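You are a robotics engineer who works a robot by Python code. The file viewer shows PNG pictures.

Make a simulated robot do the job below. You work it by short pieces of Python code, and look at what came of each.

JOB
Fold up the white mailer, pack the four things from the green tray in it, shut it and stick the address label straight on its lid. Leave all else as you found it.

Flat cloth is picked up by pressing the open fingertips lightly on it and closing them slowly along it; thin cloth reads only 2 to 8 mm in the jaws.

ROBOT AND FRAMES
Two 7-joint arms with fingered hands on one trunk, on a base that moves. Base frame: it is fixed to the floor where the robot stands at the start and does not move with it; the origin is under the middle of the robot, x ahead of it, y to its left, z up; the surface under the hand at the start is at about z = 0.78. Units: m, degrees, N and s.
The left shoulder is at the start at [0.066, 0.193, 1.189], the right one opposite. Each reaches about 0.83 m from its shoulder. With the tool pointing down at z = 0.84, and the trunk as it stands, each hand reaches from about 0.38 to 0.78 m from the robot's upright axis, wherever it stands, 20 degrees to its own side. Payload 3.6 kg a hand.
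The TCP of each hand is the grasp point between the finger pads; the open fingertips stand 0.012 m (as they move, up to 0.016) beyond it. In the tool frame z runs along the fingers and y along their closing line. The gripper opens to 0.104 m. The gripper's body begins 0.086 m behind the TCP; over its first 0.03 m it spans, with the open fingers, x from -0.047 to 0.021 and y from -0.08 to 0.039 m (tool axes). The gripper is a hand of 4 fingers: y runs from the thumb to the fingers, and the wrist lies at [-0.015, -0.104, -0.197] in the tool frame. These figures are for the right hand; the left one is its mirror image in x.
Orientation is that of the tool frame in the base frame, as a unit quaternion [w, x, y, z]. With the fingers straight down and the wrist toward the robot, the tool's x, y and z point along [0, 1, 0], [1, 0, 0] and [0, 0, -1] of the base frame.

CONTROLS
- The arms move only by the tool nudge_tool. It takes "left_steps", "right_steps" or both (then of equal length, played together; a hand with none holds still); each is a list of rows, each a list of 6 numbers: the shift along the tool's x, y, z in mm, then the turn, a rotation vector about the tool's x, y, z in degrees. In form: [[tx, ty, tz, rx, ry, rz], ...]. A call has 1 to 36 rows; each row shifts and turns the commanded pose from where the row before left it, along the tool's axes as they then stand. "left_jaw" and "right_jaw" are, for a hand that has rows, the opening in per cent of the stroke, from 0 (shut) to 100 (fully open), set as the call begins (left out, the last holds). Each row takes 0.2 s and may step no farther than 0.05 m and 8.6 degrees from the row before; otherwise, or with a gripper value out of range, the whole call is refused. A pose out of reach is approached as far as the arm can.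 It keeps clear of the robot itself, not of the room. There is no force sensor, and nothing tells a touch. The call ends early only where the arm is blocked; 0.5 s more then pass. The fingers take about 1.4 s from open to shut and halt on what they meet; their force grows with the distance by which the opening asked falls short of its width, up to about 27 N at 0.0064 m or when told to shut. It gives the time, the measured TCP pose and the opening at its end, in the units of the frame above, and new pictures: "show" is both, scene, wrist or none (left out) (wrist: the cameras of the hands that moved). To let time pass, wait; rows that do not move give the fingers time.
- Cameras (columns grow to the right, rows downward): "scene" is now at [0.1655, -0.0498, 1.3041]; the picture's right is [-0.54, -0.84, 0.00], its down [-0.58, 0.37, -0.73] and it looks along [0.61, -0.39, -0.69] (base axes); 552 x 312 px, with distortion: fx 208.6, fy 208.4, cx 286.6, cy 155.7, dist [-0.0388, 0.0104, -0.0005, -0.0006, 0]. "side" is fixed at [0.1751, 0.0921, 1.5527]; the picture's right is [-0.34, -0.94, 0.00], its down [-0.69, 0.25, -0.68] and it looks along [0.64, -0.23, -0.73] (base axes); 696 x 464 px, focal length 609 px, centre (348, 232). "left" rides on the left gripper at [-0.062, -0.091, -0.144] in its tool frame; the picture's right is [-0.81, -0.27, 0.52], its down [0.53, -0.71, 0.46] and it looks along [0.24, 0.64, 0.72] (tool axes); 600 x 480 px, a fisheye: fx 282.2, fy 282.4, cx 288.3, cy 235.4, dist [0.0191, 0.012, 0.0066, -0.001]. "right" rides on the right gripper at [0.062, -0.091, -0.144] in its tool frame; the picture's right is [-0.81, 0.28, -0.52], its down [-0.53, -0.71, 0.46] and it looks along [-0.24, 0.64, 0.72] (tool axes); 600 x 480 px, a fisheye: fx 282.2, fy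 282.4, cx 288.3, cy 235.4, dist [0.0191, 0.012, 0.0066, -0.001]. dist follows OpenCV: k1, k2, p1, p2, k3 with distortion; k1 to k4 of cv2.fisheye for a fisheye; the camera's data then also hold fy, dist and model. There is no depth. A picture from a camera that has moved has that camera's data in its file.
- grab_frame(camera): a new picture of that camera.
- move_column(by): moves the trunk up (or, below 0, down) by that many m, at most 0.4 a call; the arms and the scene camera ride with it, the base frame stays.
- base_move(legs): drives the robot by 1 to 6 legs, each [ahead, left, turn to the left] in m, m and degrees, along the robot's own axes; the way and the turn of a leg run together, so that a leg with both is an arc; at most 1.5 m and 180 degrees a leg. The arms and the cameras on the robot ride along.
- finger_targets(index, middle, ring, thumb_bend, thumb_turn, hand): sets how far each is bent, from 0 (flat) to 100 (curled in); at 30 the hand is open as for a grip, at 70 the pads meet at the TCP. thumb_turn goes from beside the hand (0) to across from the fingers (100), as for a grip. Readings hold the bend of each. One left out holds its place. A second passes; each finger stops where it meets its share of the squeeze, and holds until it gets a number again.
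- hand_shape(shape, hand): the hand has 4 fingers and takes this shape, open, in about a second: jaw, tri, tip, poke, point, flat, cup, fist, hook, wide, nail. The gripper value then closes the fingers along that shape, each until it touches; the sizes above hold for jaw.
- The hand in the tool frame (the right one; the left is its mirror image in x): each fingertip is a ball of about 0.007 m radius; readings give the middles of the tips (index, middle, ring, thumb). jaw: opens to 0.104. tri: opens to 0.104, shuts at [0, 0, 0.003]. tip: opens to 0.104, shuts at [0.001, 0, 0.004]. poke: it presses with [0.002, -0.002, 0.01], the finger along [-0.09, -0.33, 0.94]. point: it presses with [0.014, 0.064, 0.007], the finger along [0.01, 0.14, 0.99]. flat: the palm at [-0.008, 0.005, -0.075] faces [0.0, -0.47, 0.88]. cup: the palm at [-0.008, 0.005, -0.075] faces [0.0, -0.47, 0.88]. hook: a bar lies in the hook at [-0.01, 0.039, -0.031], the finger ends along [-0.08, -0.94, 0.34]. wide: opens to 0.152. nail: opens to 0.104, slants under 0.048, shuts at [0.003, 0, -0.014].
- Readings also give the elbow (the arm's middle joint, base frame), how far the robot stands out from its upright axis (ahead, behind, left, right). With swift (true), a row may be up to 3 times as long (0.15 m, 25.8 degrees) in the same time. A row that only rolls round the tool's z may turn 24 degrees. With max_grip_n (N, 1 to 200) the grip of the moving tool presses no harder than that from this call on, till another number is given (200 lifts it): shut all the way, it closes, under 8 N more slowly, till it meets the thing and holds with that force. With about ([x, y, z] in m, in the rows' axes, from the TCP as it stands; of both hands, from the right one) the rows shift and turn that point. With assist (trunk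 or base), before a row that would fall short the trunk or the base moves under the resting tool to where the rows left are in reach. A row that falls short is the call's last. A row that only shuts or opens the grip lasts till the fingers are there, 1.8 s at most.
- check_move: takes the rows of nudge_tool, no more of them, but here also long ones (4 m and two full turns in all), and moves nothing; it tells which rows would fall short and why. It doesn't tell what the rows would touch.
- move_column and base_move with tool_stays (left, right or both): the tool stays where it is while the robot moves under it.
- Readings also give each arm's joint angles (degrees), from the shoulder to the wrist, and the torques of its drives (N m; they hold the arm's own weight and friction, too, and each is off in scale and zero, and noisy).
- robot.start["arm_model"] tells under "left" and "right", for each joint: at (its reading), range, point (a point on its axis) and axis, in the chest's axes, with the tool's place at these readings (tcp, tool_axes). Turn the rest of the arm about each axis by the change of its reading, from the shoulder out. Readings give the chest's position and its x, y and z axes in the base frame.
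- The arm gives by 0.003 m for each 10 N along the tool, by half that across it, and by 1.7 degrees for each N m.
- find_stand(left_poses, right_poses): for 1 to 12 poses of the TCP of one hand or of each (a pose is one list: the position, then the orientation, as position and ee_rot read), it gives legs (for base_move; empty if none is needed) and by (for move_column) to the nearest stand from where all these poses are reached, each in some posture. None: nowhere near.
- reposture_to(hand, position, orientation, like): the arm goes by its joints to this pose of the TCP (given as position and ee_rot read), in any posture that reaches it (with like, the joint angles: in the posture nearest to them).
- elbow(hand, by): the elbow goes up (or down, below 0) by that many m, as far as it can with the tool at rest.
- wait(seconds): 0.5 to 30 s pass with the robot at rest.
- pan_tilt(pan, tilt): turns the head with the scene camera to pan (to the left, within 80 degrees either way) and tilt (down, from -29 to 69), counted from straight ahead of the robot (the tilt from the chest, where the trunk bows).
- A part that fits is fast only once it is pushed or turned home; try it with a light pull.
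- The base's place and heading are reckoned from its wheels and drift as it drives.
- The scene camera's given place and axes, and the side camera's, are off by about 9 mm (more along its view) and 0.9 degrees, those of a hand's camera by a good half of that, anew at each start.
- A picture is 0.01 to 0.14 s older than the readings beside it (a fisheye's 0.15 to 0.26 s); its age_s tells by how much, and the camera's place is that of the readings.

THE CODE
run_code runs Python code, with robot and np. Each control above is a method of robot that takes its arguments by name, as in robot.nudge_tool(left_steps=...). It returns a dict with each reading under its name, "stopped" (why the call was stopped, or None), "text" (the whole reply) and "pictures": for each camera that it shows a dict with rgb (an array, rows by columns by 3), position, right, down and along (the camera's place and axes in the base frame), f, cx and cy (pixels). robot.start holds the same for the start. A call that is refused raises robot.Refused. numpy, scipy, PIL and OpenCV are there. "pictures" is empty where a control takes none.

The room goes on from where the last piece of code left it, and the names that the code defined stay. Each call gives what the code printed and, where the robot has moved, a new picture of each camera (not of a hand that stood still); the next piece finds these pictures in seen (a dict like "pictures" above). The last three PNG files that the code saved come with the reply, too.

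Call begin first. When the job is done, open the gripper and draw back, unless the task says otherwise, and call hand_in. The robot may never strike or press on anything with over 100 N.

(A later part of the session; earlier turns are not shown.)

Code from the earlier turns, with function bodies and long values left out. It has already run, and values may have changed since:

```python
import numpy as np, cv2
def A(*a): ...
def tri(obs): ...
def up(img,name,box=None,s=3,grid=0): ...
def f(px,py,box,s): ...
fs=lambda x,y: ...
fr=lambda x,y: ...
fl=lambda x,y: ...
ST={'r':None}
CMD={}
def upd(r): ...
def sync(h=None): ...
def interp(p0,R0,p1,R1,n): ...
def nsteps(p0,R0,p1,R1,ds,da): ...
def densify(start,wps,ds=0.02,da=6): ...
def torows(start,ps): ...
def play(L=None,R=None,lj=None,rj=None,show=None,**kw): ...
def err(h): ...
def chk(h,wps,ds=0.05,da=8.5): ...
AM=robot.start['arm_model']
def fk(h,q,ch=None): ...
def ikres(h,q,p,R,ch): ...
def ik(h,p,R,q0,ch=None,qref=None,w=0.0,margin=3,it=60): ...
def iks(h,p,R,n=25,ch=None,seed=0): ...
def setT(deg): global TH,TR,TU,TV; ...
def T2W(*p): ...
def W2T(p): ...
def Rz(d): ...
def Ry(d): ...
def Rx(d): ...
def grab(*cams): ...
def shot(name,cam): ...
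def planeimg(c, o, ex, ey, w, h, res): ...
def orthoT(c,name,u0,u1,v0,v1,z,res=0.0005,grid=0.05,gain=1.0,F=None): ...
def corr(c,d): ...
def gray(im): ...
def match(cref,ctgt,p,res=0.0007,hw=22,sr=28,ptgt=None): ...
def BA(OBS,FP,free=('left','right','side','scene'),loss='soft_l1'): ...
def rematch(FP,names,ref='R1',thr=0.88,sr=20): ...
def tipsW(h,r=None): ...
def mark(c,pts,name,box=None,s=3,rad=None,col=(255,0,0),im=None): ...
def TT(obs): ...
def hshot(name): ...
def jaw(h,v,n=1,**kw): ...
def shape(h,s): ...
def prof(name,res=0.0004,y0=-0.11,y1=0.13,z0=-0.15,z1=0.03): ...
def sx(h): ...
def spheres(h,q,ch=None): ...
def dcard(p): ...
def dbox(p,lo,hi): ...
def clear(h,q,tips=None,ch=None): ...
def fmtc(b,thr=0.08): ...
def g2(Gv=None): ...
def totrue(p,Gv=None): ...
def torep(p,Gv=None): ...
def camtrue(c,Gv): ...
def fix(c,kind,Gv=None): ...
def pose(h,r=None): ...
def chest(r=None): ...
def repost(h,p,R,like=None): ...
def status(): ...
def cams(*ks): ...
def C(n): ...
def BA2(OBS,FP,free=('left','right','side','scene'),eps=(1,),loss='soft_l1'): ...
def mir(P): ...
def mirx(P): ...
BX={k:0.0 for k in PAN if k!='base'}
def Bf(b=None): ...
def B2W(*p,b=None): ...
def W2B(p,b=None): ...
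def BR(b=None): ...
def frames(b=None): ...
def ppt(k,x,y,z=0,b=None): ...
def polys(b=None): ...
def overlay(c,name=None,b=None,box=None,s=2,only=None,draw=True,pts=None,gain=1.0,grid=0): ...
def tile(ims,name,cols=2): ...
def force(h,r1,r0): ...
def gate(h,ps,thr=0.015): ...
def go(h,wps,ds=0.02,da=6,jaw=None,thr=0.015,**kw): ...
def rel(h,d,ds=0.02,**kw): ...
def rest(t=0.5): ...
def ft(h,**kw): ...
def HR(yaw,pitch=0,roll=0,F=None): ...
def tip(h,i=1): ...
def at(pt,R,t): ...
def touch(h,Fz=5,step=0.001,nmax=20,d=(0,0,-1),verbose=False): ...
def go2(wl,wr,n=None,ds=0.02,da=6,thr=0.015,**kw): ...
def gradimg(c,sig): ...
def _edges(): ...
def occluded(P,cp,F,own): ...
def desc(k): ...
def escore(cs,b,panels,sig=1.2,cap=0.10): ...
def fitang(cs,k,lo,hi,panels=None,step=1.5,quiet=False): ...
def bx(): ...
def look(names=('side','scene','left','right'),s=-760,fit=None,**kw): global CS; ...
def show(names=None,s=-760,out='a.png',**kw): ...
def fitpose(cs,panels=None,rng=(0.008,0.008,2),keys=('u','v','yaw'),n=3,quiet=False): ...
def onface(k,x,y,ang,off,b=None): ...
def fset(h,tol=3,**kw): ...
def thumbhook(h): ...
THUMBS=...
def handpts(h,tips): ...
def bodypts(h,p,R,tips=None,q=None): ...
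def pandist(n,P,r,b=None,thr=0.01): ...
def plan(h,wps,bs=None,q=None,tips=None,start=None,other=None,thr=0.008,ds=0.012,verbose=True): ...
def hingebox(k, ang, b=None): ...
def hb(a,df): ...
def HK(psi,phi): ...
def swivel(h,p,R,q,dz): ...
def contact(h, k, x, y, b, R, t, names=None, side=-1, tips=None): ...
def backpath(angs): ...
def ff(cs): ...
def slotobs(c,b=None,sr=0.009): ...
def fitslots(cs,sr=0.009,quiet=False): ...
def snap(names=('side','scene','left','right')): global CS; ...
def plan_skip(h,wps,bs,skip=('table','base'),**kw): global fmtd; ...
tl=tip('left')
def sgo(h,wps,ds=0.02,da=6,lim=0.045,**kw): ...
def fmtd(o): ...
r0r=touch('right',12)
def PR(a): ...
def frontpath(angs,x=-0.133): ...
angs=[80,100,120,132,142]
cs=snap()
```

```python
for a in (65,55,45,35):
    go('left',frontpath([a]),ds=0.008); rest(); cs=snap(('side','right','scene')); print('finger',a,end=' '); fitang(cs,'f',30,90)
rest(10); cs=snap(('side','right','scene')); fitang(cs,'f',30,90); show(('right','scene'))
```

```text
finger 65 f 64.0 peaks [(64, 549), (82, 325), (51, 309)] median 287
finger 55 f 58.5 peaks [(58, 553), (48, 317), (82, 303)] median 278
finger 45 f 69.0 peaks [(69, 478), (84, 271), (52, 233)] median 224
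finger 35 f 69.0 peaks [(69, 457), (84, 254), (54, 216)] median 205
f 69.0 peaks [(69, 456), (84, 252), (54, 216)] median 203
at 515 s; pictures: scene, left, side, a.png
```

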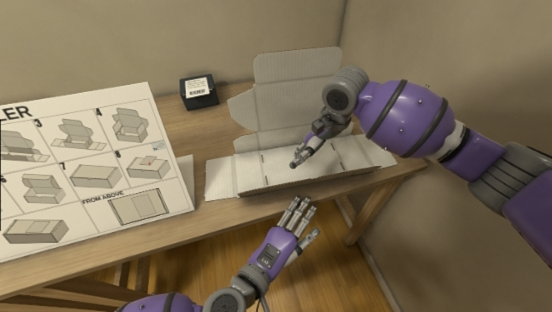

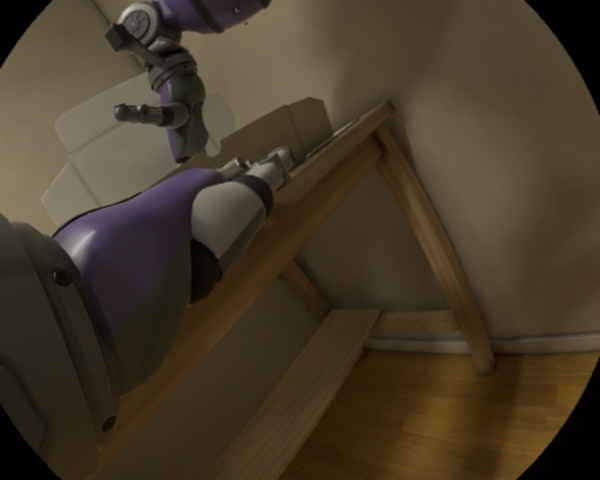

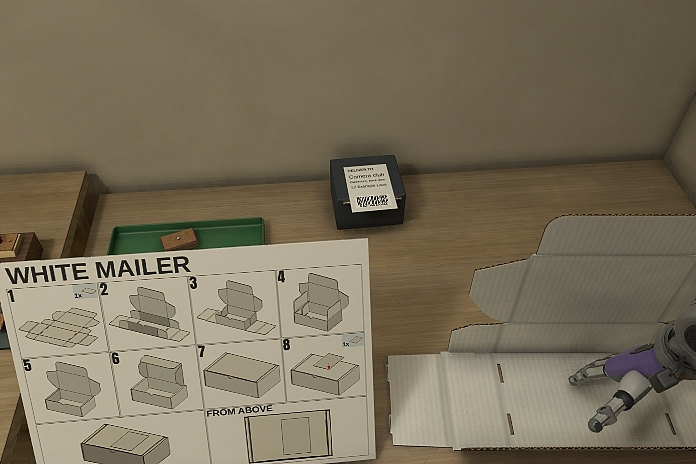

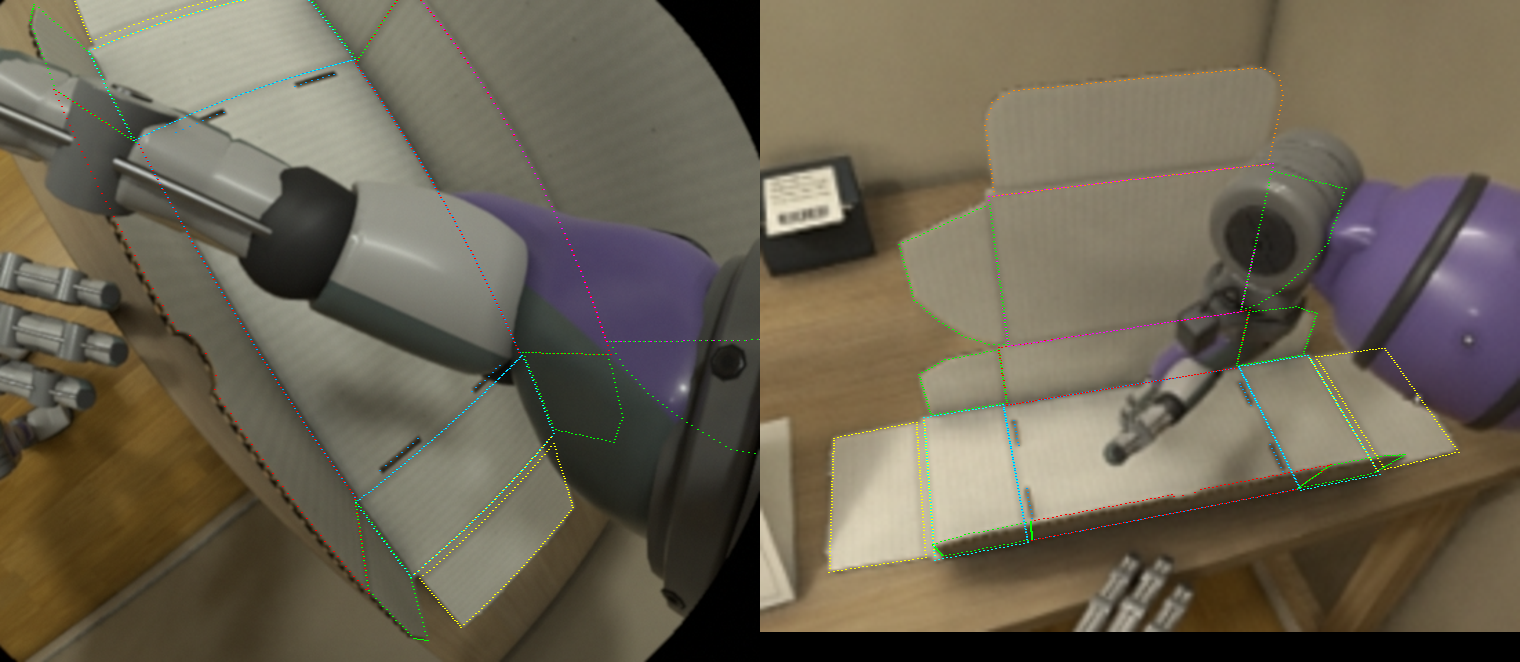

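```python
def PR(a): return HR(-35,np.interp(a,[70,95,135],[-58,-55,-38]))
def frontpath(angs,x=-0.133): return [contact('left','f',x,0.024,{'f':a},PR(a),tl,('index','middle','ring')) for a in angs]
angs=[55,69,85,100,115,130]; plan('left',frontpath(angs),[{'f':max(a,69)} for a in angs]); print(chk('left',frontpath(angs))['text'])
go('left',frontpath([55,69,85,100,112,122,130]),ds=0.007); rest(1.0); BX['f']=124
cs=snap(); fitslots(cs); fitang(cs,'f',110,145); show(('side','right'),out='b.png'); status()
go('left',frontpath([120,105,90,75,65]),ds=0.008); rest()
BX['f']=90; cs=snap(); fitslots(cs); fitang(cs,'f',55,105); show(('side','right'))
```

```text
0 q [ 43  23 -84  89 -98 -52 122]    | 
1 q [ 43  23 -83  91 -96 -51 121]    | ring_tip/f:0 middle_tip/f:5 ring/f:8
2 q [ 44  24 -81  94 -91 -48 117]    | ring_tip/f:0 middle_tip/f:6 ring/f:8
3 q [ 44  26 -78  98 -84 -44 110]    | ring_tip/f:0 middle_tip/f:7 ring/f:8
4 q [ 45  27 -76 103 -67 -41  96]    | ring_tip/f:0 middle_tip/f:7 ring/f:7
5 q [ 49  29 -76 107 -51 -42  84]    | ring_tip/f:0 middle_tip/f:6 ring/f:7
every row is in reach
left fingertips at the last pose, as now bent (base frame): [[0.386, -0.331, 0.836], [0.41, -0.328, 0.839], [0.423, -0.308, 0.837], [0.337, -0.312, 0.828]]
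slots 4 u 0.5241 v -0.2494 yaw -5.77 rms 0.5
f 120.5 peaks [(120, 427)] median 310
left T [ 0.4163 -0.1848  0.7582] q [ 49  29 -77 108 -51 -43  84] el [0.225 0.246 0.891] err [-1.1 -0.2  3.4] [-0.  -0.4 -0.1] w 0.0963 table:0.023(palm)
right T [ 0.4543 -0.286   0.8213] q [ 81  39 -57  96  59 -91  17] el [ 0.22  -0.452  1.011] err [2.9 2.4 5.1] [ 0.6 -2.3 -0.2] w 0.1679 
slots 5 u 0.5233 v -0.2499 yaw -5.91 rms 0.5
f 86.0 peaks [(86, 521), (64, 404), (60, 400)] median 337
at 523 s; pictures: scene, left, side, b.png, a.png
```

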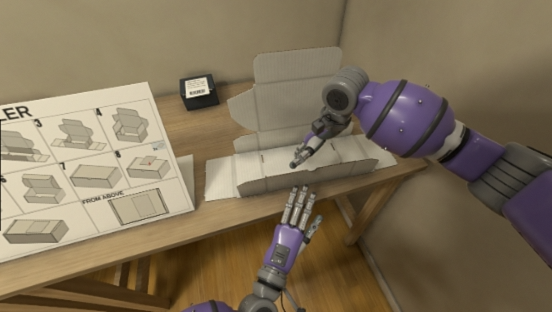

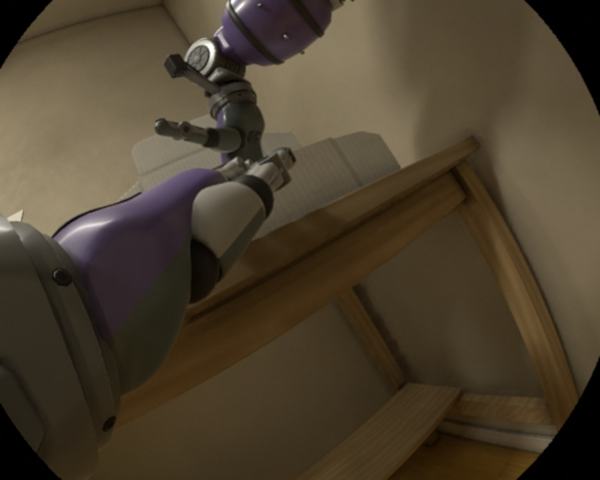

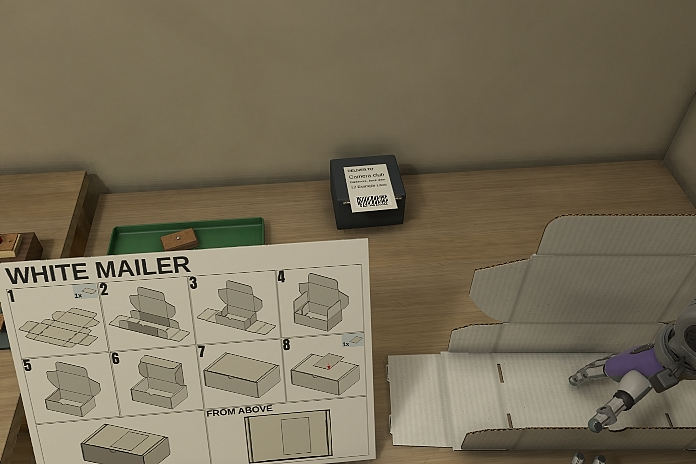

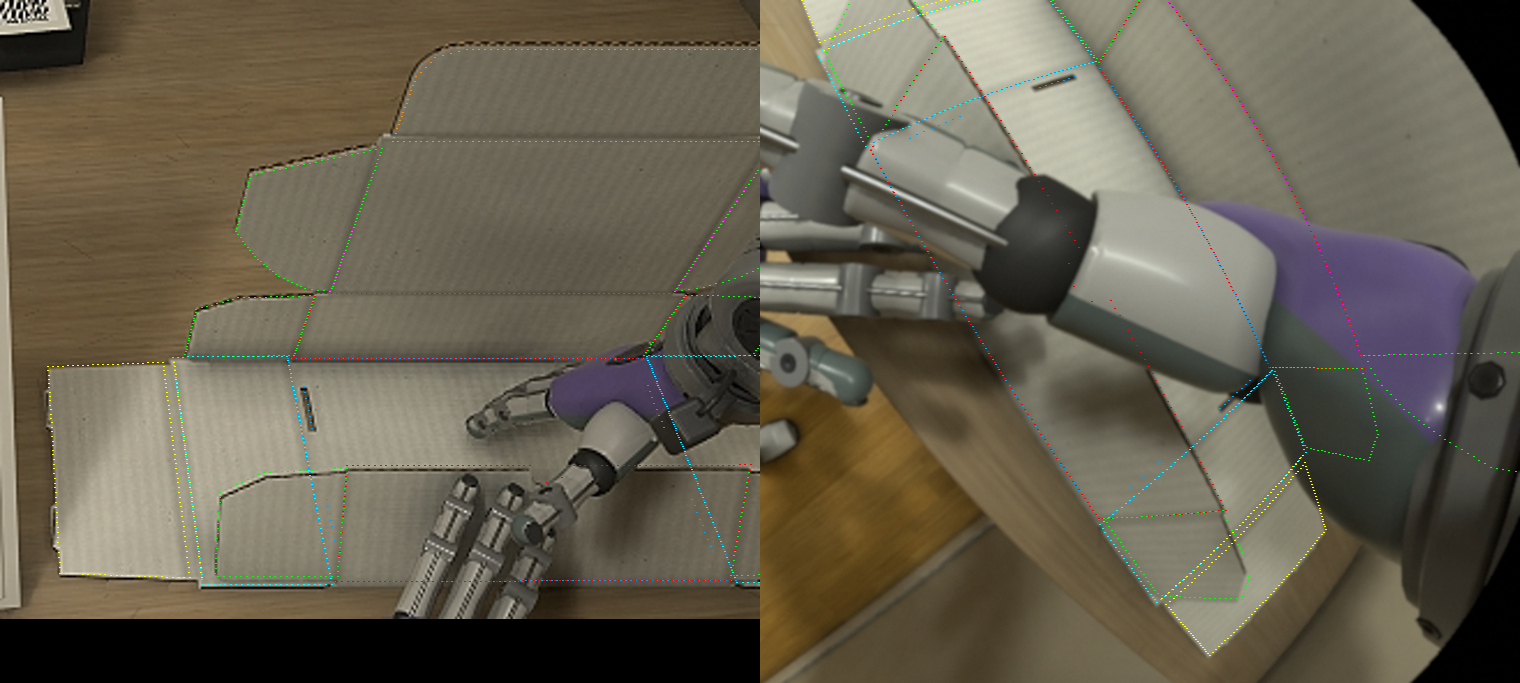

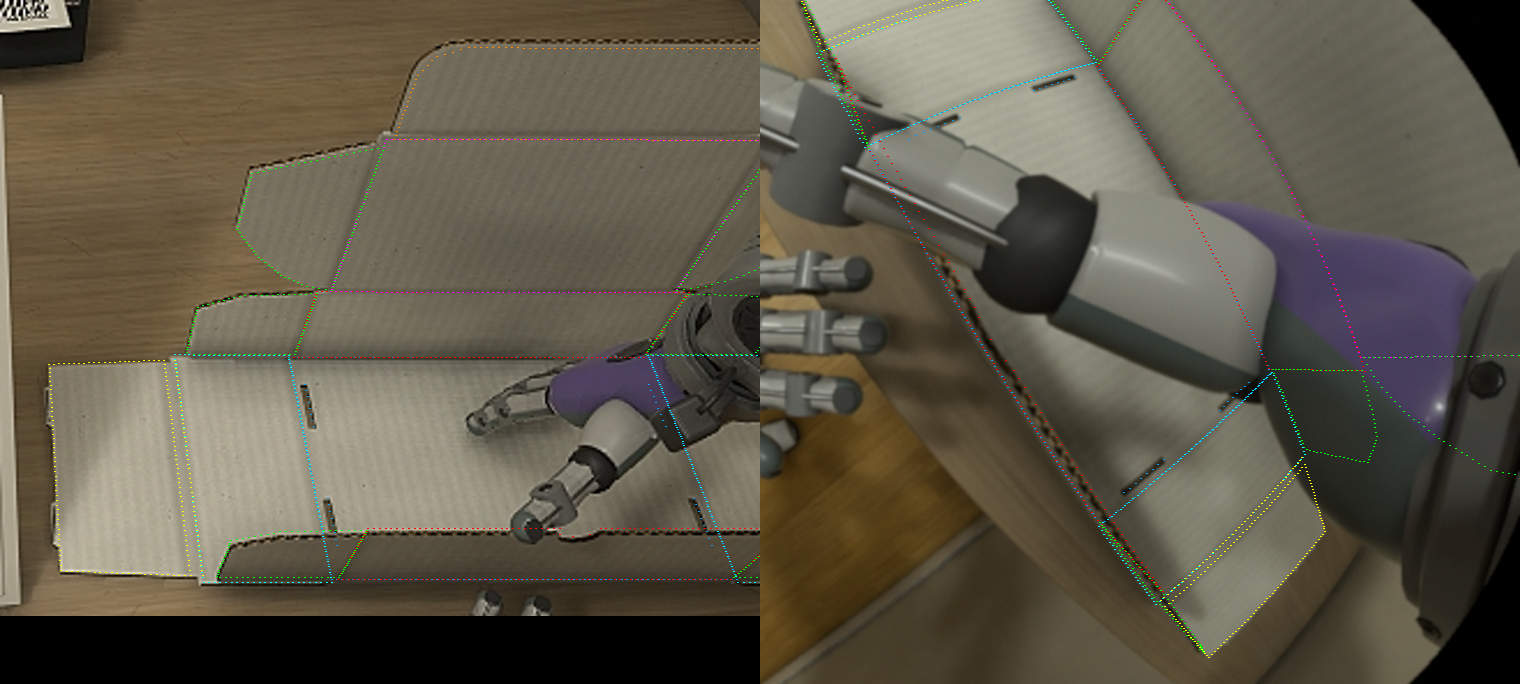

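```python
go('left',frontpath([85,100,112,122,130,134.5]),ds=0.007); rest(1.0); BX['f']=124
cs=snap(); fitang(cs,'f',110,145)
go('left',frontpath([120,105,90,75,62]),ds=0.008); rest()
BX['f']=90; cs=snap(); fitslots(cs); fitang(cs,'f',75,105); fitang(cs,'b',80,100); show(('side','right','left','scene'))
```

```text
f 127.0 peaks [(126, 417), (144, 314)] median 333
slots 5 u 0.5231 v -0.2497 yaw -6.07 rms 0.6
f 93.0 peaks [(93, 490), (75, 261)] median 321
b 91.5 peaks [(92, 645)] median 384
at 530 s; pictures: scene, side, a.png
```

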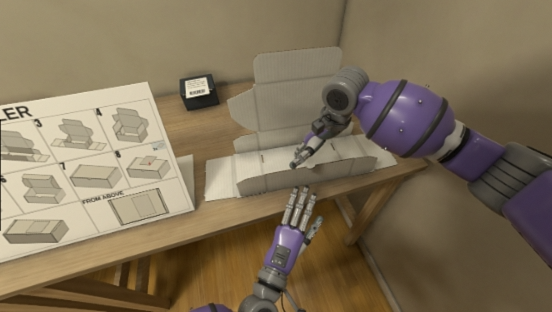

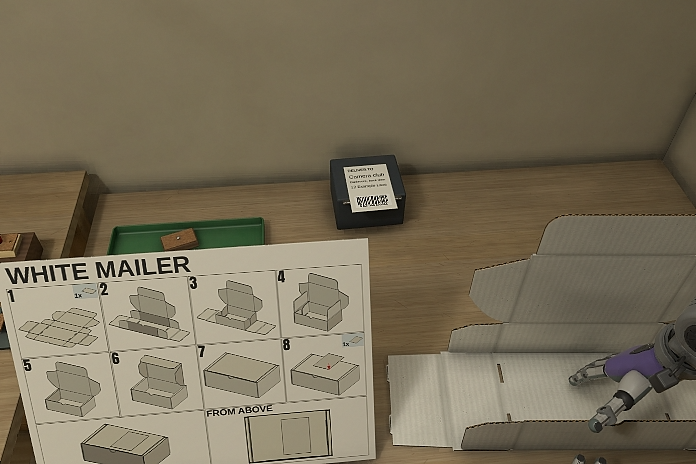

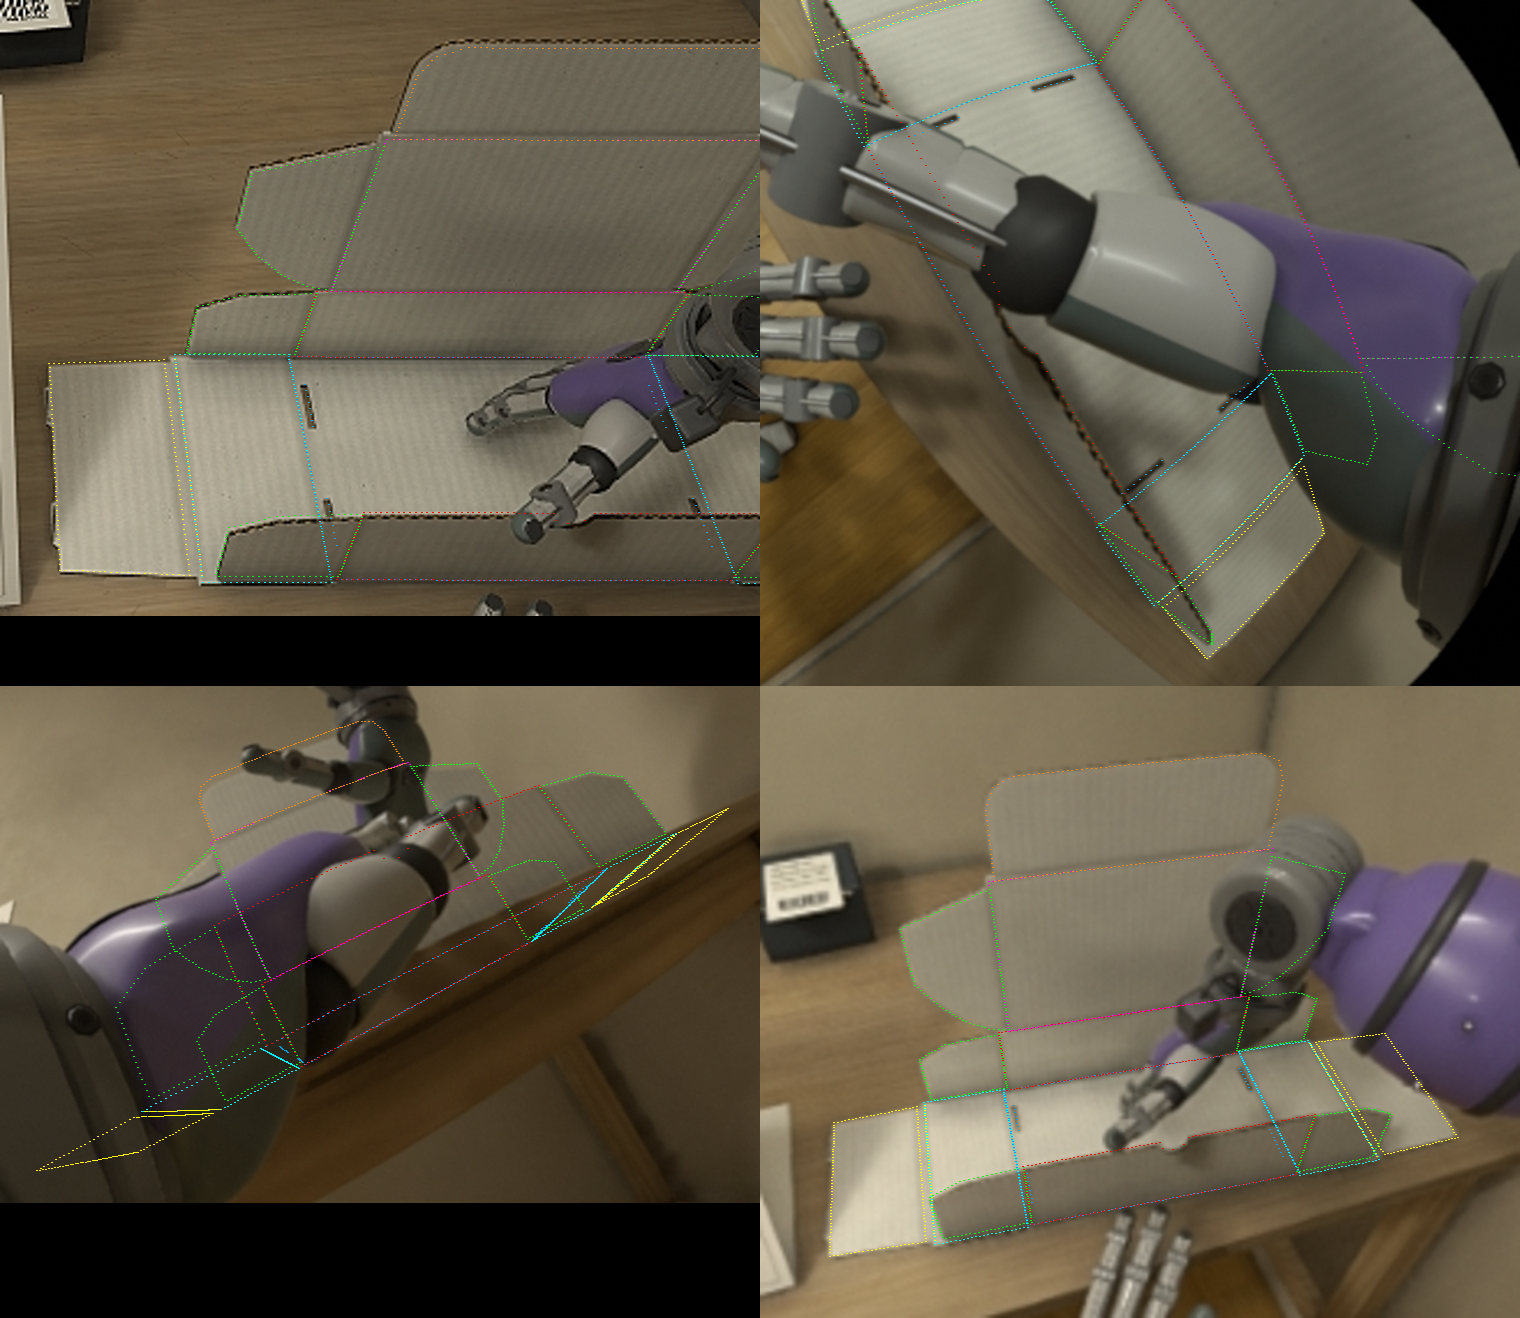

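```python
BX['f']=92.5; BNOW=dict(BX)
FLAT={'left':[[-0.0114,0.0963,-0.0247],[0.011,0.1055,-0.0195],[0.0325,0.0976,-0.0239],[-0.0403,0.0563,-0.0479]]}
FLAT['right']=[[-a,b,c] for a,b,c in FLAT['left']]
POINT={'right':[[0.0138,0.0634,0.0005],[-0.0085,-0.0067,-0.0571],[-0.0257,-0.0102,-0.0617],[0.0184,0.0303,-0.0268]]}
POINT['left']=[[-a,b,c] for a,b,c in POINT['right']]
POKE={'left':[[-0.0017,0.0003,0.0039],[0.0095,-0.0043,-0.0472],[0.0248,-0.0067,-0.055],[-0.0066,-0.0026,-0.0412]]}
POKE['right']=[[-a,b,c] for a,b,c in POKE['left']]
ONE={'left':[[-0.0114,0.0963,-0.0247],[0.0085,-0.0067,-0.0571],[0.0257,-0.0102,-0.0617],[-0.0403,0.0563,-0.0479]]}
ONE['right']=[[-a,b,c] for a,b,c in ONE['left']]
BX.update(u=0.54,v=-0.26,yaw=28)
qL=[70,15,-65,95,25,-80,45]
T_=ONE['left']; t0=A(T_[0])
print('front ear')
angs=[0,30,60,90,110,128]
def FE_(a): return HR(np.interp(a,[0,128],[-45,-80]),12)
w=[contact('left','efl',-0.115,0.166,{'efl':a},FE_(a),t0,('index',),tips=T_) for a in angs]
plan('left',w,[{'efl':a} for a in angs],q=qL,tips=T_,start=w[0],other=False)
print('back ear'); BX['efl']=93
def BE_(a): return HR(np.interp(a,[0,128],[-95,-70]),8)
w=[contact('left','ebl',0.112,0.166,{'ebl':a},BE_(a),t0,('index',),tips=T_) for a in angs]
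plan('left',w,[{'ebl':a} for a in angs],q=qL,tips=T_,start=w[0],other=False)
BX['ebl']=93
print('side')
T_=FLAT['left']; t1=A(T_[1])
st=[({'sl':45},-65),({'sl':90},-55),({'sl':90,'tl':20,'il':20},-40),({'sl':90,'tl':45,'il':45},-10),({'sl':90,'tl':60,'il':60},20)]
w=[contact('left','il',-0.01,0.255,b,HR(-90,pit),t1,('index','middle','ring'),tips=T_) for b,pit in st]
plan('left',w,[b for b,_ in st],q=qL,tips=T_,start=w[0],other=False)
BX.update(BNOW)
```

```text
front ear
0 q [  73   21  -81  134   24 -112   85]    | index_tip/efl:0 index/efl:2
1 q [  75   29  -78  135   29 -101   74]    | index_tip/efl:0 index/efl:2
2 q [ 78  34 -76 130  35 -91  62]    | index_tip/efl:0 index/efl:2
3 q [ 82  35 -75 124  41 -83  50]    | index_tip/efl:0 index/efl:2
4 q [ 84  34 -75 119  45 -79  42]    | index_tip/efl:0 index/efl:2
5 q [ 85  32 -76 115  48 -77  36]    | index_tip/efl:0 thumb_tip/efl:1 index/efl:2 thumb_tip/f:5 thumb/efl:7
back ear
0 q [ 76  49 -59 104  69 -65 -12]  card:-0.008(palm)  | index_tip/ebl:0 index/ebl:1
1 q [ 73  49 -59 113  60 -66   3]  card:0.001(palm)  | index_tip/ebl:0 index/ebl:1
2 q [ 72  45 -61 118  51 -70  17]  card:0.037(palm)  | index_tip/ebl:0 index/ebl:2
3 q [ 72  39 -62 118  44 -75  27]    | index_tip/ebl:0 index/ebl:3
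4 q [ 72  35 -63 116  40 -78  32]    | index_tip/ebl:0 index/ebl:3
5 q [ 73  31 -63 114  38 -80  36]    | thumb_tip/efl:-5 index_tip/ebl:0 index/ebl:3 thumb/efl:3
side
0 q [ 15  28 -21  94 -25  44  44]    | middle_tip/il:0 middle/il:8
1 q [ 31  36 -39 108 -32  12  61]    | middle_tip/il:-2 ring_tip/il:7 middle/il:8
2 q [ 64  48 -74 116 -22 -14  71]    | middle_tip/il:-1 ring_tip/il:6 index_tip/il:7
3 q [ 111   39 -111  118   31  -35   58]    | middle_tip/il:0 ring_tip/il:3 index_tip/il:4 middle/il:7
4 q [ 131   19 -120  103   86  -48   33]    | middle_tip/il:0 ring_tip/il:3 index_tip/il:4 middle/il:7
at 530 s; pictures: none, as the robot has not moved
```

```python
import inspect
import types
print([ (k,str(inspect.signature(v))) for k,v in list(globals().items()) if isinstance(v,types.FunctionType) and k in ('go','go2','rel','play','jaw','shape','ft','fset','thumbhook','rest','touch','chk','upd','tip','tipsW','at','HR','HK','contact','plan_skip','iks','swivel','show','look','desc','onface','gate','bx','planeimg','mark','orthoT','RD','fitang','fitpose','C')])
print('FLAT',FLAT,'\nPOINT',POINT,'\nPOKE',POKE,'\nONE',ONE)
status(); print(BX)
show(('side','scene','left','right'),out='o.png')
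```

```text
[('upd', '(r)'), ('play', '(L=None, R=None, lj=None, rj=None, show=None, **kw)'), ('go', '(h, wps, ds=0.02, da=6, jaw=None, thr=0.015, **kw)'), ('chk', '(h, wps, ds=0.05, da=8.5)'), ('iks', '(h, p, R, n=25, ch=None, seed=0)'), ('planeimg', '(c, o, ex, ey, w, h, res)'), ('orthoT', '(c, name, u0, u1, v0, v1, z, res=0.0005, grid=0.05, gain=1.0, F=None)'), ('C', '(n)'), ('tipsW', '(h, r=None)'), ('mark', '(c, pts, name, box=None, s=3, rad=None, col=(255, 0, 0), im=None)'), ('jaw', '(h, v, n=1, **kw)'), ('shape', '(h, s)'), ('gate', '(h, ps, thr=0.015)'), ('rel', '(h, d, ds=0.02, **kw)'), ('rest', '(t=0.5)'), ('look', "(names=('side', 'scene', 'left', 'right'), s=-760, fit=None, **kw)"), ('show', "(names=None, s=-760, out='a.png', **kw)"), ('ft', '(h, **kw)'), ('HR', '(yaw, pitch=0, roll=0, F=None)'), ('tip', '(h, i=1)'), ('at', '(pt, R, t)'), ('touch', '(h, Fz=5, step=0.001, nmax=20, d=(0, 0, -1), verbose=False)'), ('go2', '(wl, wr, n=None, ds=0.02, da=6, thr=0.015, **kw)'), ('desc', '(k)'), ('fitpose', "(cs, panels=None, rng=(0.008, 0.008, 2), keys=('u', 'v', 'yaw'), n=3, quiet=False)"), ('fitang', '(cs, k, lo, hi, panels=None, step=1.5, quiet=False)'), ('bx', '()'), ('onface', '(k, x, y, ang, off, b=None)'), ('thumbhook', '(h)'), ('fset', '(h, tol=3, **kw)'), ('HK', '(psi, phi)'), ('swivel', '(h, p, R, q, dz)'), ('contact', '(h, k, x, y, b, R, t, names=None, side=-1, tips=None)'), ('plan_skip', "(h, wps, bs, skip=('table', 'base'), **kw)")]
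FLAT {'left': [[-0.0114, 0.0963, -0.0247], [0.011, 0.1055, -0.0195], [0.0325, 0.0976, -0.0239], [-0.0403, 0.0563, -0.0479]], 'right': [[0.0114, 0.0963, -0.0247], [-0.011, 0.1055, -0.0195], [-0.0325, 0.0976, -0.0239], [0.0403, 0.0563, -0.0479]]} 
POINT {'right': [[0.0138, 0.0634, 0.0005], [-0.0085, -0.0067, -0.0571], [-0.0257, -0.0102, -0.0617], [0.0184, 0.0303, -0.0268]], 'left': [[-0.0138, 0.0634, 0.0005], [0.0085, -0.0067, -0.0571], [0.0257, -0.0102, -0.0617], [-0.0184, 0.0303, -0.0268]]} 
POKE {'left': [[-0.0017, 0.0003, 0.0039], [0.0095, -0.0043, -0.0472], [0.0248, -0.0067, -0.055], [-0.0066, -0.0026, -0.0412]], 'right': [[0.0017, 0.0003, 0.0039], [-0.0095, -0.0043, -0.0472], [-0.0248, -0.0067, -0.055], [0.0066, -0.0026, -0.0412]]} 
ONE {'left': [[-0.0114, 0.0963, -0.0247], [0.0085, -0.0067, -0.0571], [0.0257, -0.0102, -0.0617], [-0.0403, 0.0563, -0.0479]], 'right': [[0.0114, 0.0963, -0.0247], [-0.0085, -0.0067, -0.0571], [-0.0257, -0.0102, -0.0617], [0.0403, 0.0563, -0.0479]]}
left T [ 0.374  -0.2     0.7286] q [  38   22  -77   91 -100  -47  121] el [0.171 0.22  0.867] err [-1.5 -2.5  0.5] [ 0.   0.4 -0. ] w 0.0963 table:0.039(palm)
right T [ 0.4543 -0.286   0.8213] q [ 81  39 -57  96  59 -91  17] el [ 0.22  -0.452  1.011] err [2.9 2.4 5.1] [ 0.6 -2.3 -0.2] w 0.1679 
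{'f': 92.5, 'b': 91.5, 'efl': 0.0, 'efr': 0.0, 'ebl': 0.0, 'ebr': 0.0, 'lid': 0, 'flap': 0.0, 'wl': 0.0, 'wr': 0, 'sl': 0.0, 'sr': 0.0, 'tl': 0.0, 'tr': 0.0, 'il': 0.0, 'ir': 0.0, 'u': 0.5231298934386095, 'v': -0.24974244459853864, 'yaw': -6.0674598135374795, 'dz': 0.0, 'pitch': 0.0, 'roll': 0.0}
at 530 s; pictures: o.png
```

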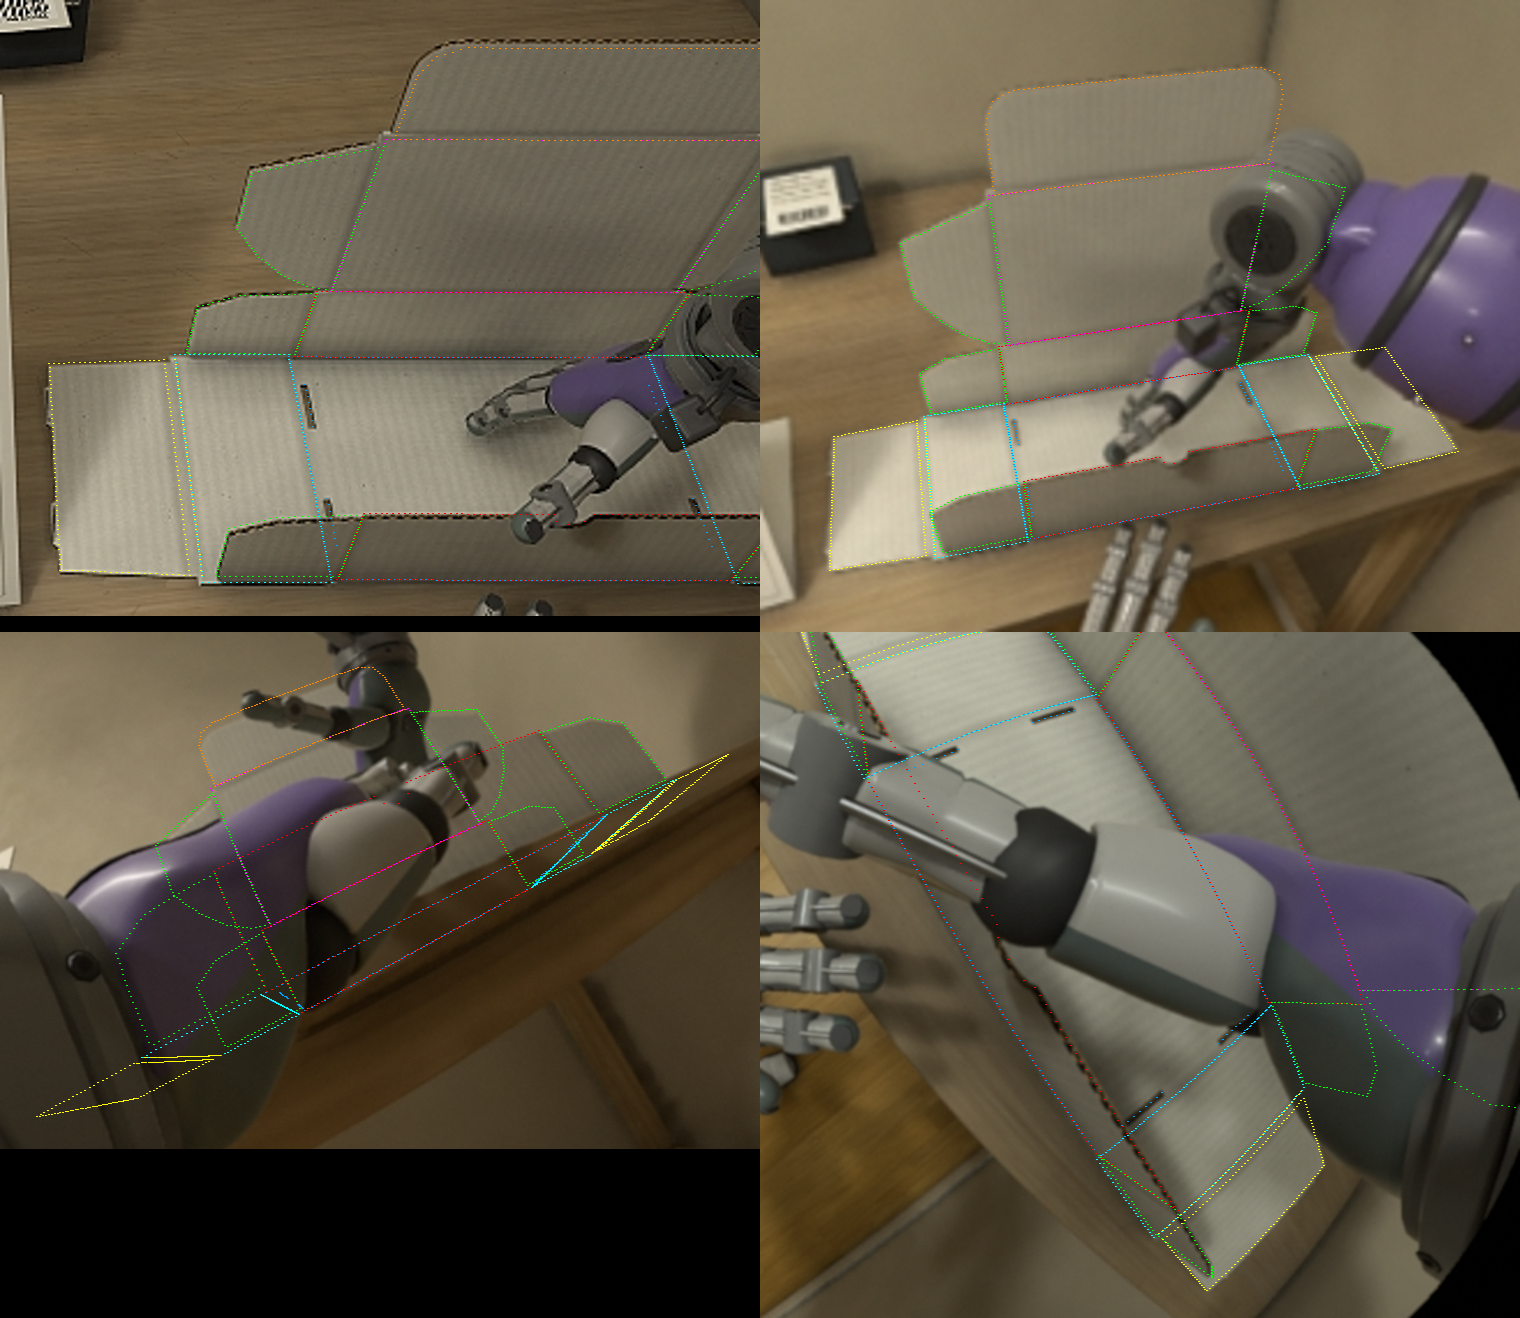

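```python
print({k:v for k,v in ST['r'].items() if k not in('text','pictures')})
cs=snap(); tile([up(c['rgb'],None,None,1.3) for c in cs],'a.png')
```

```text
{'stopped': None, 'time': 529.7, 'left_position': [0.3174, -0.2821, 0.7286], 'left_ee_rot': [0.46, 0.834, 0.266, 0.144], 'left_width': 0.0963, 'left_shape': 'flat', 'left_bend': [0.0, 0.0, 0.0, 70.0, 0.0], 'left_fingertips': [[-0.0105, 0.0955, -0.0252], [0.0113, 0.1053, -0.0202], [0.0328, 0.0984, -0.0241], [-0.0396, 0.0564, -0.047]], 'left_joint angles': [38.5, 22.3, -76.9, 90.6, -100.4, -46.8, 121.2], 'left_joint torques': [6.46, -0.83, 2.98, 5.93, -0.58, -0.51, -0.07], 'left_elbow': [0.2207, 0.1742, 0.8667], 'right_position': [0.3748, -0.3848, 0.8213], 'right_ee_rot': [-0.163, 0.646, 0.723, -0.186], 'right_width': 0.1679, 'right_shape': 'fingers', 'right_bend': [0.0, 1.0, 0.0, 0.0, 4.0], 'right_fingertips': [[0.0127, 0.0956, -0.0234], [-0.0101, 0.1051, -0.0184], [-0.0332, 0.0967, -0.0241], [0.1071, -0.0459, -0.0898]], 'right_joint angles': [81.2, 38.6, -57.3, 96.3, 59.3, -91.1, 16.8], 'right_joint torques': [5.88, 2.75, 1.99, 1.72, 0.86, -1.21, 0.0], 'right_elbow': [0.1077, -0.4905, 1.0107], 'trunk travel left (down, up)': [-0.392, 0.144], 'robot x, y, heading': [-0.0087, -0.0409, -23.3], 'stands out': [0.602, 0.261, 0.354, 0.446], 'chest position': [0.0408, -0.0601, 1.1681], 'chest axes': [[0.8038, -0.3481, -0.4824], [0.3974, 0.9177, -0.0001], [0.4427, -0.1916, 0.8759]], 'head pan, tilt': [-8.0, 49.9]}
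at 530 s; pictures: a.png
```

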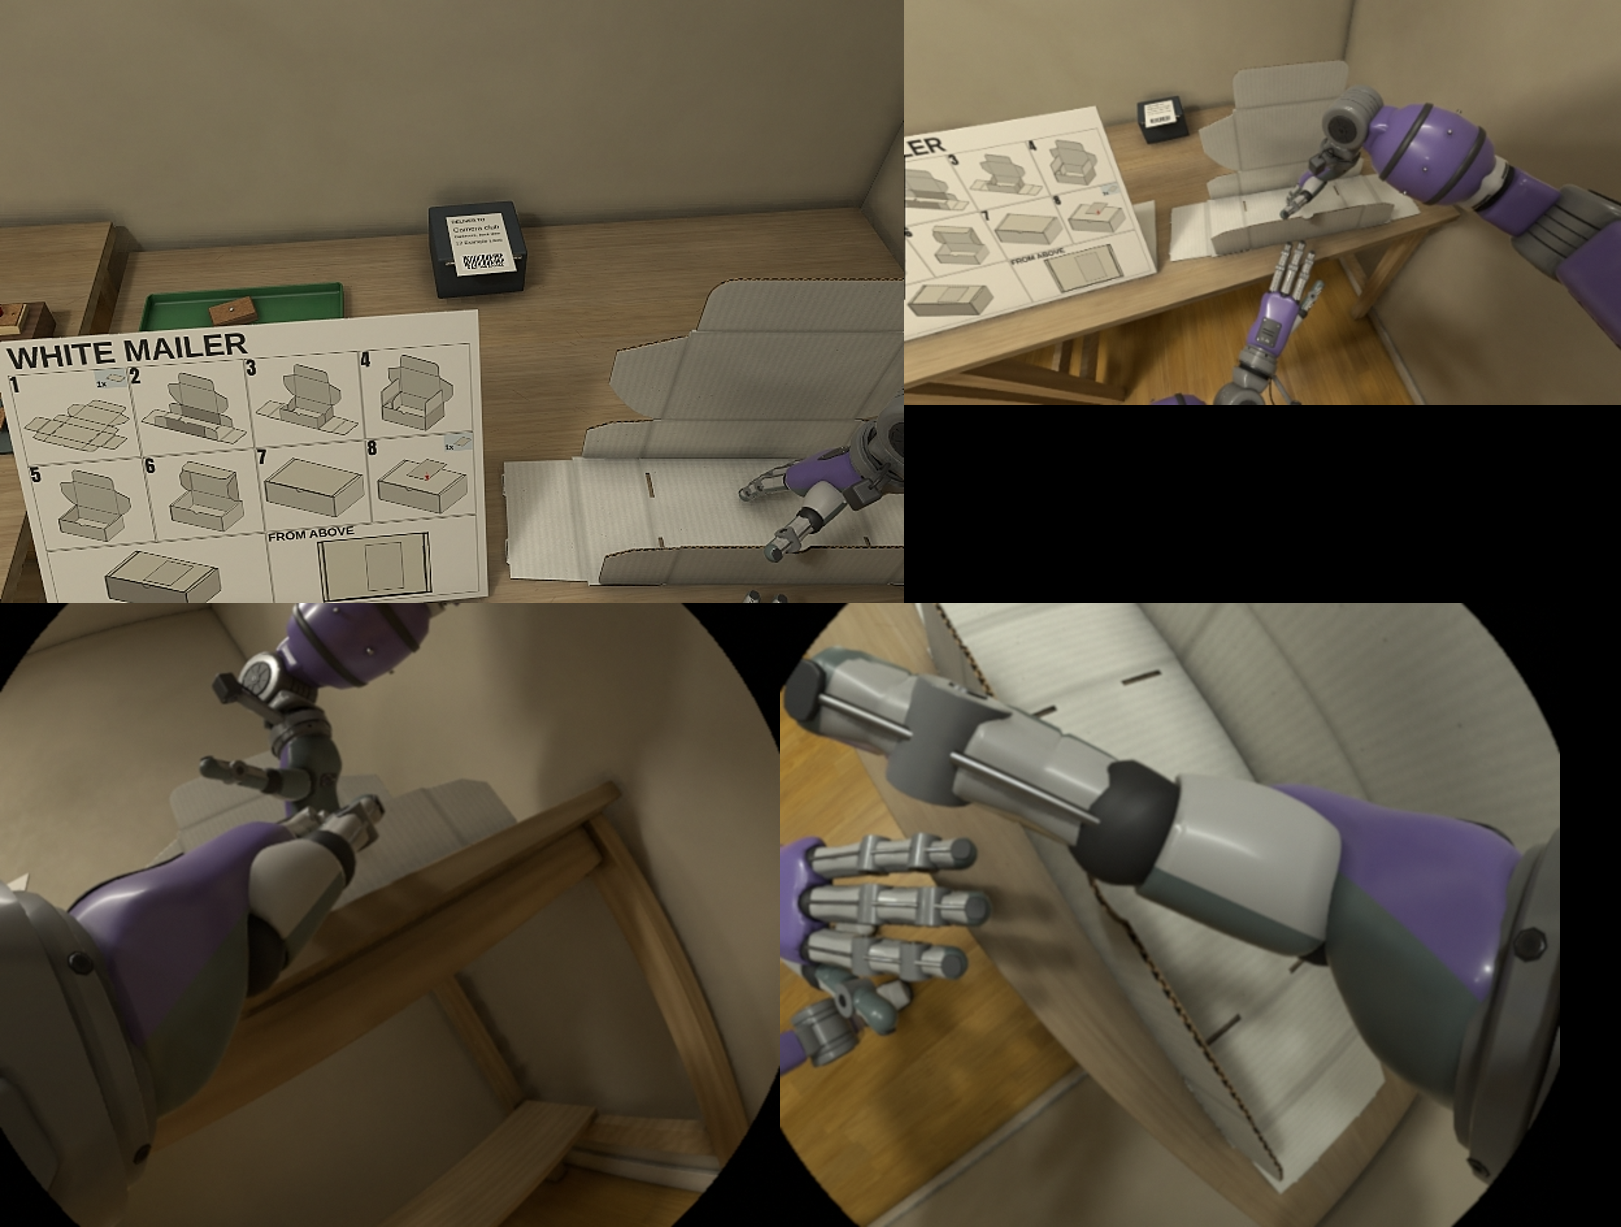

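```python
BNOW=dict(BX)
qL=A(ST['r']['left_joint angles']); qR=A(ST['r']['right_joint angles'])
def bestq(h,p,R,q0):
    q,e,pts=ik(h,p,R,q0,it=80); return q,e
for (u,v,yw) in ((0.56,-0.27,42),(0.575,-0.28,55)):
    BX.update(BNOW); BX.update(u=u,v=v,yaw=yw); print('=== box',u,v,yw,'il corners',W2T(ppt('il',-0.069,0.2725))[:2],W2T(ppt('il',0.069,0.2725))[:2],'crease',W2T(ppt('sl',-0.076,0.117))[:2])
    # right pinch on front wall
    R=HR(0,0); p=B2W(-0.0745,-0.045,0.05); q,e=bestq('right',p,R,qR); print('pinch q',q.round(0),e.round(1),fmtc(clear('right',q)))
    # right pin
    Rp=HR(30-yw,31); pp,_=at(B2W(0.0,-0.02,0.007),Rp,FLAT['right'][1]); qp,e=bestq('right',pp,Rp,qR); oth=bodypts('right',pp,Rp,FLAT['right'],qp); print('pin q',qp.round(0),e.round(1),fmtc(clear('right',qp)),fmtd(pandist(*oth,thr=0.02)))
    t=ONE['left'][0]
    for k,x,y0,y1,pit in (('ebl',0.112,-95,-80,8),('efl',-0.112,-70,-85,12)):
        an=[0,30,60,90,110,130]
        wps=[contact('left',k,x,0.166,{k:a},HR(y0+(y1-y0)*a/130,pit),t,names=['index'],tips=ONE['left']) for a in an]
        q,e=bestq('left',*wps[0],qL); print(k)
        plan('left',wps,[{k:a} for a in an],q=q,tips=ONE['left'],start=wps[0],other=oth)
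        BX[k]=96
BX.update(BNOW)
```

```text
=== box 0.56 -0.27 42 il corners [ 0.3264 -0.1137] [ 0.4289 -0.0213] crease [ 0.4252 -0.2339]
pinch q [ 76.  47. -47.  83.  79. -63. -31.] 0.0 wallR:0.072(upper)
pin q [ 86.  37. -58.  85.  63. -91.  -1.] 0.0  middle_tip/base:0 middle_tip/table:3 ring_tip/base:8 index_tip/base:9 middle/base:9 ring/base:17 index/base:19
ebl
0 q [ 99  53 -93 118  56 -53  30]  card:0.041(tip)  | index_tip/ebl:0 index/ebl:1
1 q [ 97  50 -93 122  49 -58  41]    | index_tip/ebl:0 index/ebl:1
2 q [ 96  44 -92 123  44 -64  50]    | index_tip/ebl:0 index/ebl:2
3 q [ 95  38 -91 119  42 -68  56]    | index_tip/ebl:0 index/ebl:3
4 q [ 95  34 -91 116  42 -69  58]    | index_tip/ebl:0 index/ebl:3
5 q [ 96  31 -90 112  43 -70  59]    | index_tip/ebl:0 palm/wl:2 index/ebl:2 ring/wl:5
efl
0 q [  55   11  -65  129   11 -112   54]    | index_tip/efl:0 index/efl:1
1 q [  56   17  -61  129   17 -107   48]    | index_tip/efl:0 index/efl:1
2 q [  59   20  -57  126   22 -103   43]    | index_tip/efl:0 index/efl:2
3 q [ 62  19 -55 120  26 -98  37]    | index_tip/efl:0 index/efl:2
4 q [ 64  18 -55 116  28 -96  34]    | index_tip/efl:0 index/efl:2
5 q [ 66  16 -56 112  29 -95  31]    | index_tip/efl:0 index/efl:2 thumb_tip/efl:3 thumb_tip/f:8
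=== box 0.575 -0.28 55 il corners [ 0.3122 -0.1802] [ 0.3914 -0.0672] crease [ 0.4356 -0.2751]
pinch q [ 84.  37. -47.  61.  87. -72. -56.] 0.0 wallR:0.077(fore)
pin q [ 88.  35. -58.  79.  63. -90.  -4.] 0.0  middle_tip/base:0 middle_tip/table:3 ring_tip/base:8 index_tip/base:9 middle/base:9 ring/base:17 index/base:19
ebl
0 q [ 77  44 -72 126  38 -76  46]    | index_tip/ebl:0 index/ebl:1
1 q [ 76  38 -73 127  33 -82  54]    | index_tip/ebl:0 index/ebl:1
2 q [ 76  31 -74 124  30 -87  58]    | index_tip/ebl:0 index/ebl:2
3 q [ 77  25 -74 118  29 -90  61]    | index_tip/ebl:0 index/ebl:3
4 q [ 78  22 -74 114  29 -90  62]    | index_tip/ebl:0 index/ebl:3
5 q [ 79  20 -73 110  29 -90  62]    | index_tip/ebl:0 palm/wl:2 index/ebl:2 ring/wl:5
efl
0 q [  36  -14  -55  115  -23 -112   38]    | index_tip/efl:0 index/efl:1
1 q [  37  -10  -50  118  -18 -111   33]    | index_tip/efl:0 index/efl:1
2 q [  40   -8  -45  118  -12 -110   28]    | index_tip/efl:0 index/efl:2
3 q [  43   -8  -41  114   -7 -107   23]    | index_tip/efl:0 index/efl:2
4 q [  46   -8  -40  110   -5 -105   21]    | index_tip/efl:0 index/efl:2
5 q [  49   -9  -39  106   -3 -104   19]    | index_tip/efl:0 index/efl:2 thumb_tip/efl:3 thumb_tip/f:8
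at 530 s; pictures: none, as the robot has not moved
```

```python
def HT(yaw,pitch=0,roll=0): return HR(yaw,pitch,roll,F=TR)
tL=A(FLAT['left'][1])
print(W2T(tipsW('left')))
wl=[at(T2W(0.375,-0.17,0.86),HT(-41,-55),tL),at(T2W(0.37,-0.07,0.93),HT(-35,-25),tL),at(T2W(0.36,-0.03,0.93),HT(-35,0),tL)]
qLp=plan('left',wl)
p0,R0=CMD['right']
wr=[(p0+A(0,0,0.03),None),(p0+A(0,0,0.11),None)]
plan('right',wr)
print(AM['left']['range'])
```

```text
[[ 0.3899 -0.2271  0.8228]
 [ 0.4113 -0.2168  0.8283]
 [ 0.4201 -0.196   0.8245]
 [ 0.341  -0.2234  0.8016]]
0 q [ 32  34 -76 109 -95 -46 111]    | 
1 q [ 19  56 -70 141 -70 -53  87] IK63   | 
2 q [116  54 -96 141  75 -73  61] IK108   | 
0 q [ 84  38 -57  97  62 -96  17]    | middle_tip/base:-2 middle_tip/table:1 index_tip/base:7 middle/base:7 ring_tip/base:7
1 q [  91   38  -53   99   69 -105   20]    | 
[[-66.0, 170.0], [-23.0, 147.0], [-147.0, 147.0], [2.0, 144.0], [-164.0, 164.0], [-115.0, 115.0], [-172.0, 172.0]]
at 530 s; pictures: none, as the robot has not moved
```

```python
wl=[at(T2W(0.395,-0.21,0.86),HT(-41,-50),tL),at(T2W(0.41,-0.19,0.90),HT(-41,-25),tL),at(T2W(0.41,-0.16,0.90),HT(-41,8),tL)]
qLp=plan('left',wl)
print(W2T(fk('left',qLp)[2]))
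```

```text
0 q [ 32  28 -72 110 -80 -41  95]    | 
1 q [ 44  32 -70 140 -20 -69  50]   other:8 | 
2 q [  70   22  -59  141   35 -112   52] IK16  other:4 | 
[[ 0.0904  0.0695  1.1584]
 [ 0.1017  0.1365  1.1584]
 [ 0.1641  0.1618  1.0933]
 [ 0.3229  0.1948  0.9442]
 [ 0.3241  0.1091  0.9887]
 [ 0.2789 -0.0411  1.106 ]
 [ 0.2984 -0.0581  1.0574]]
at 530 s; pictures: none, as the robot has not moved
```

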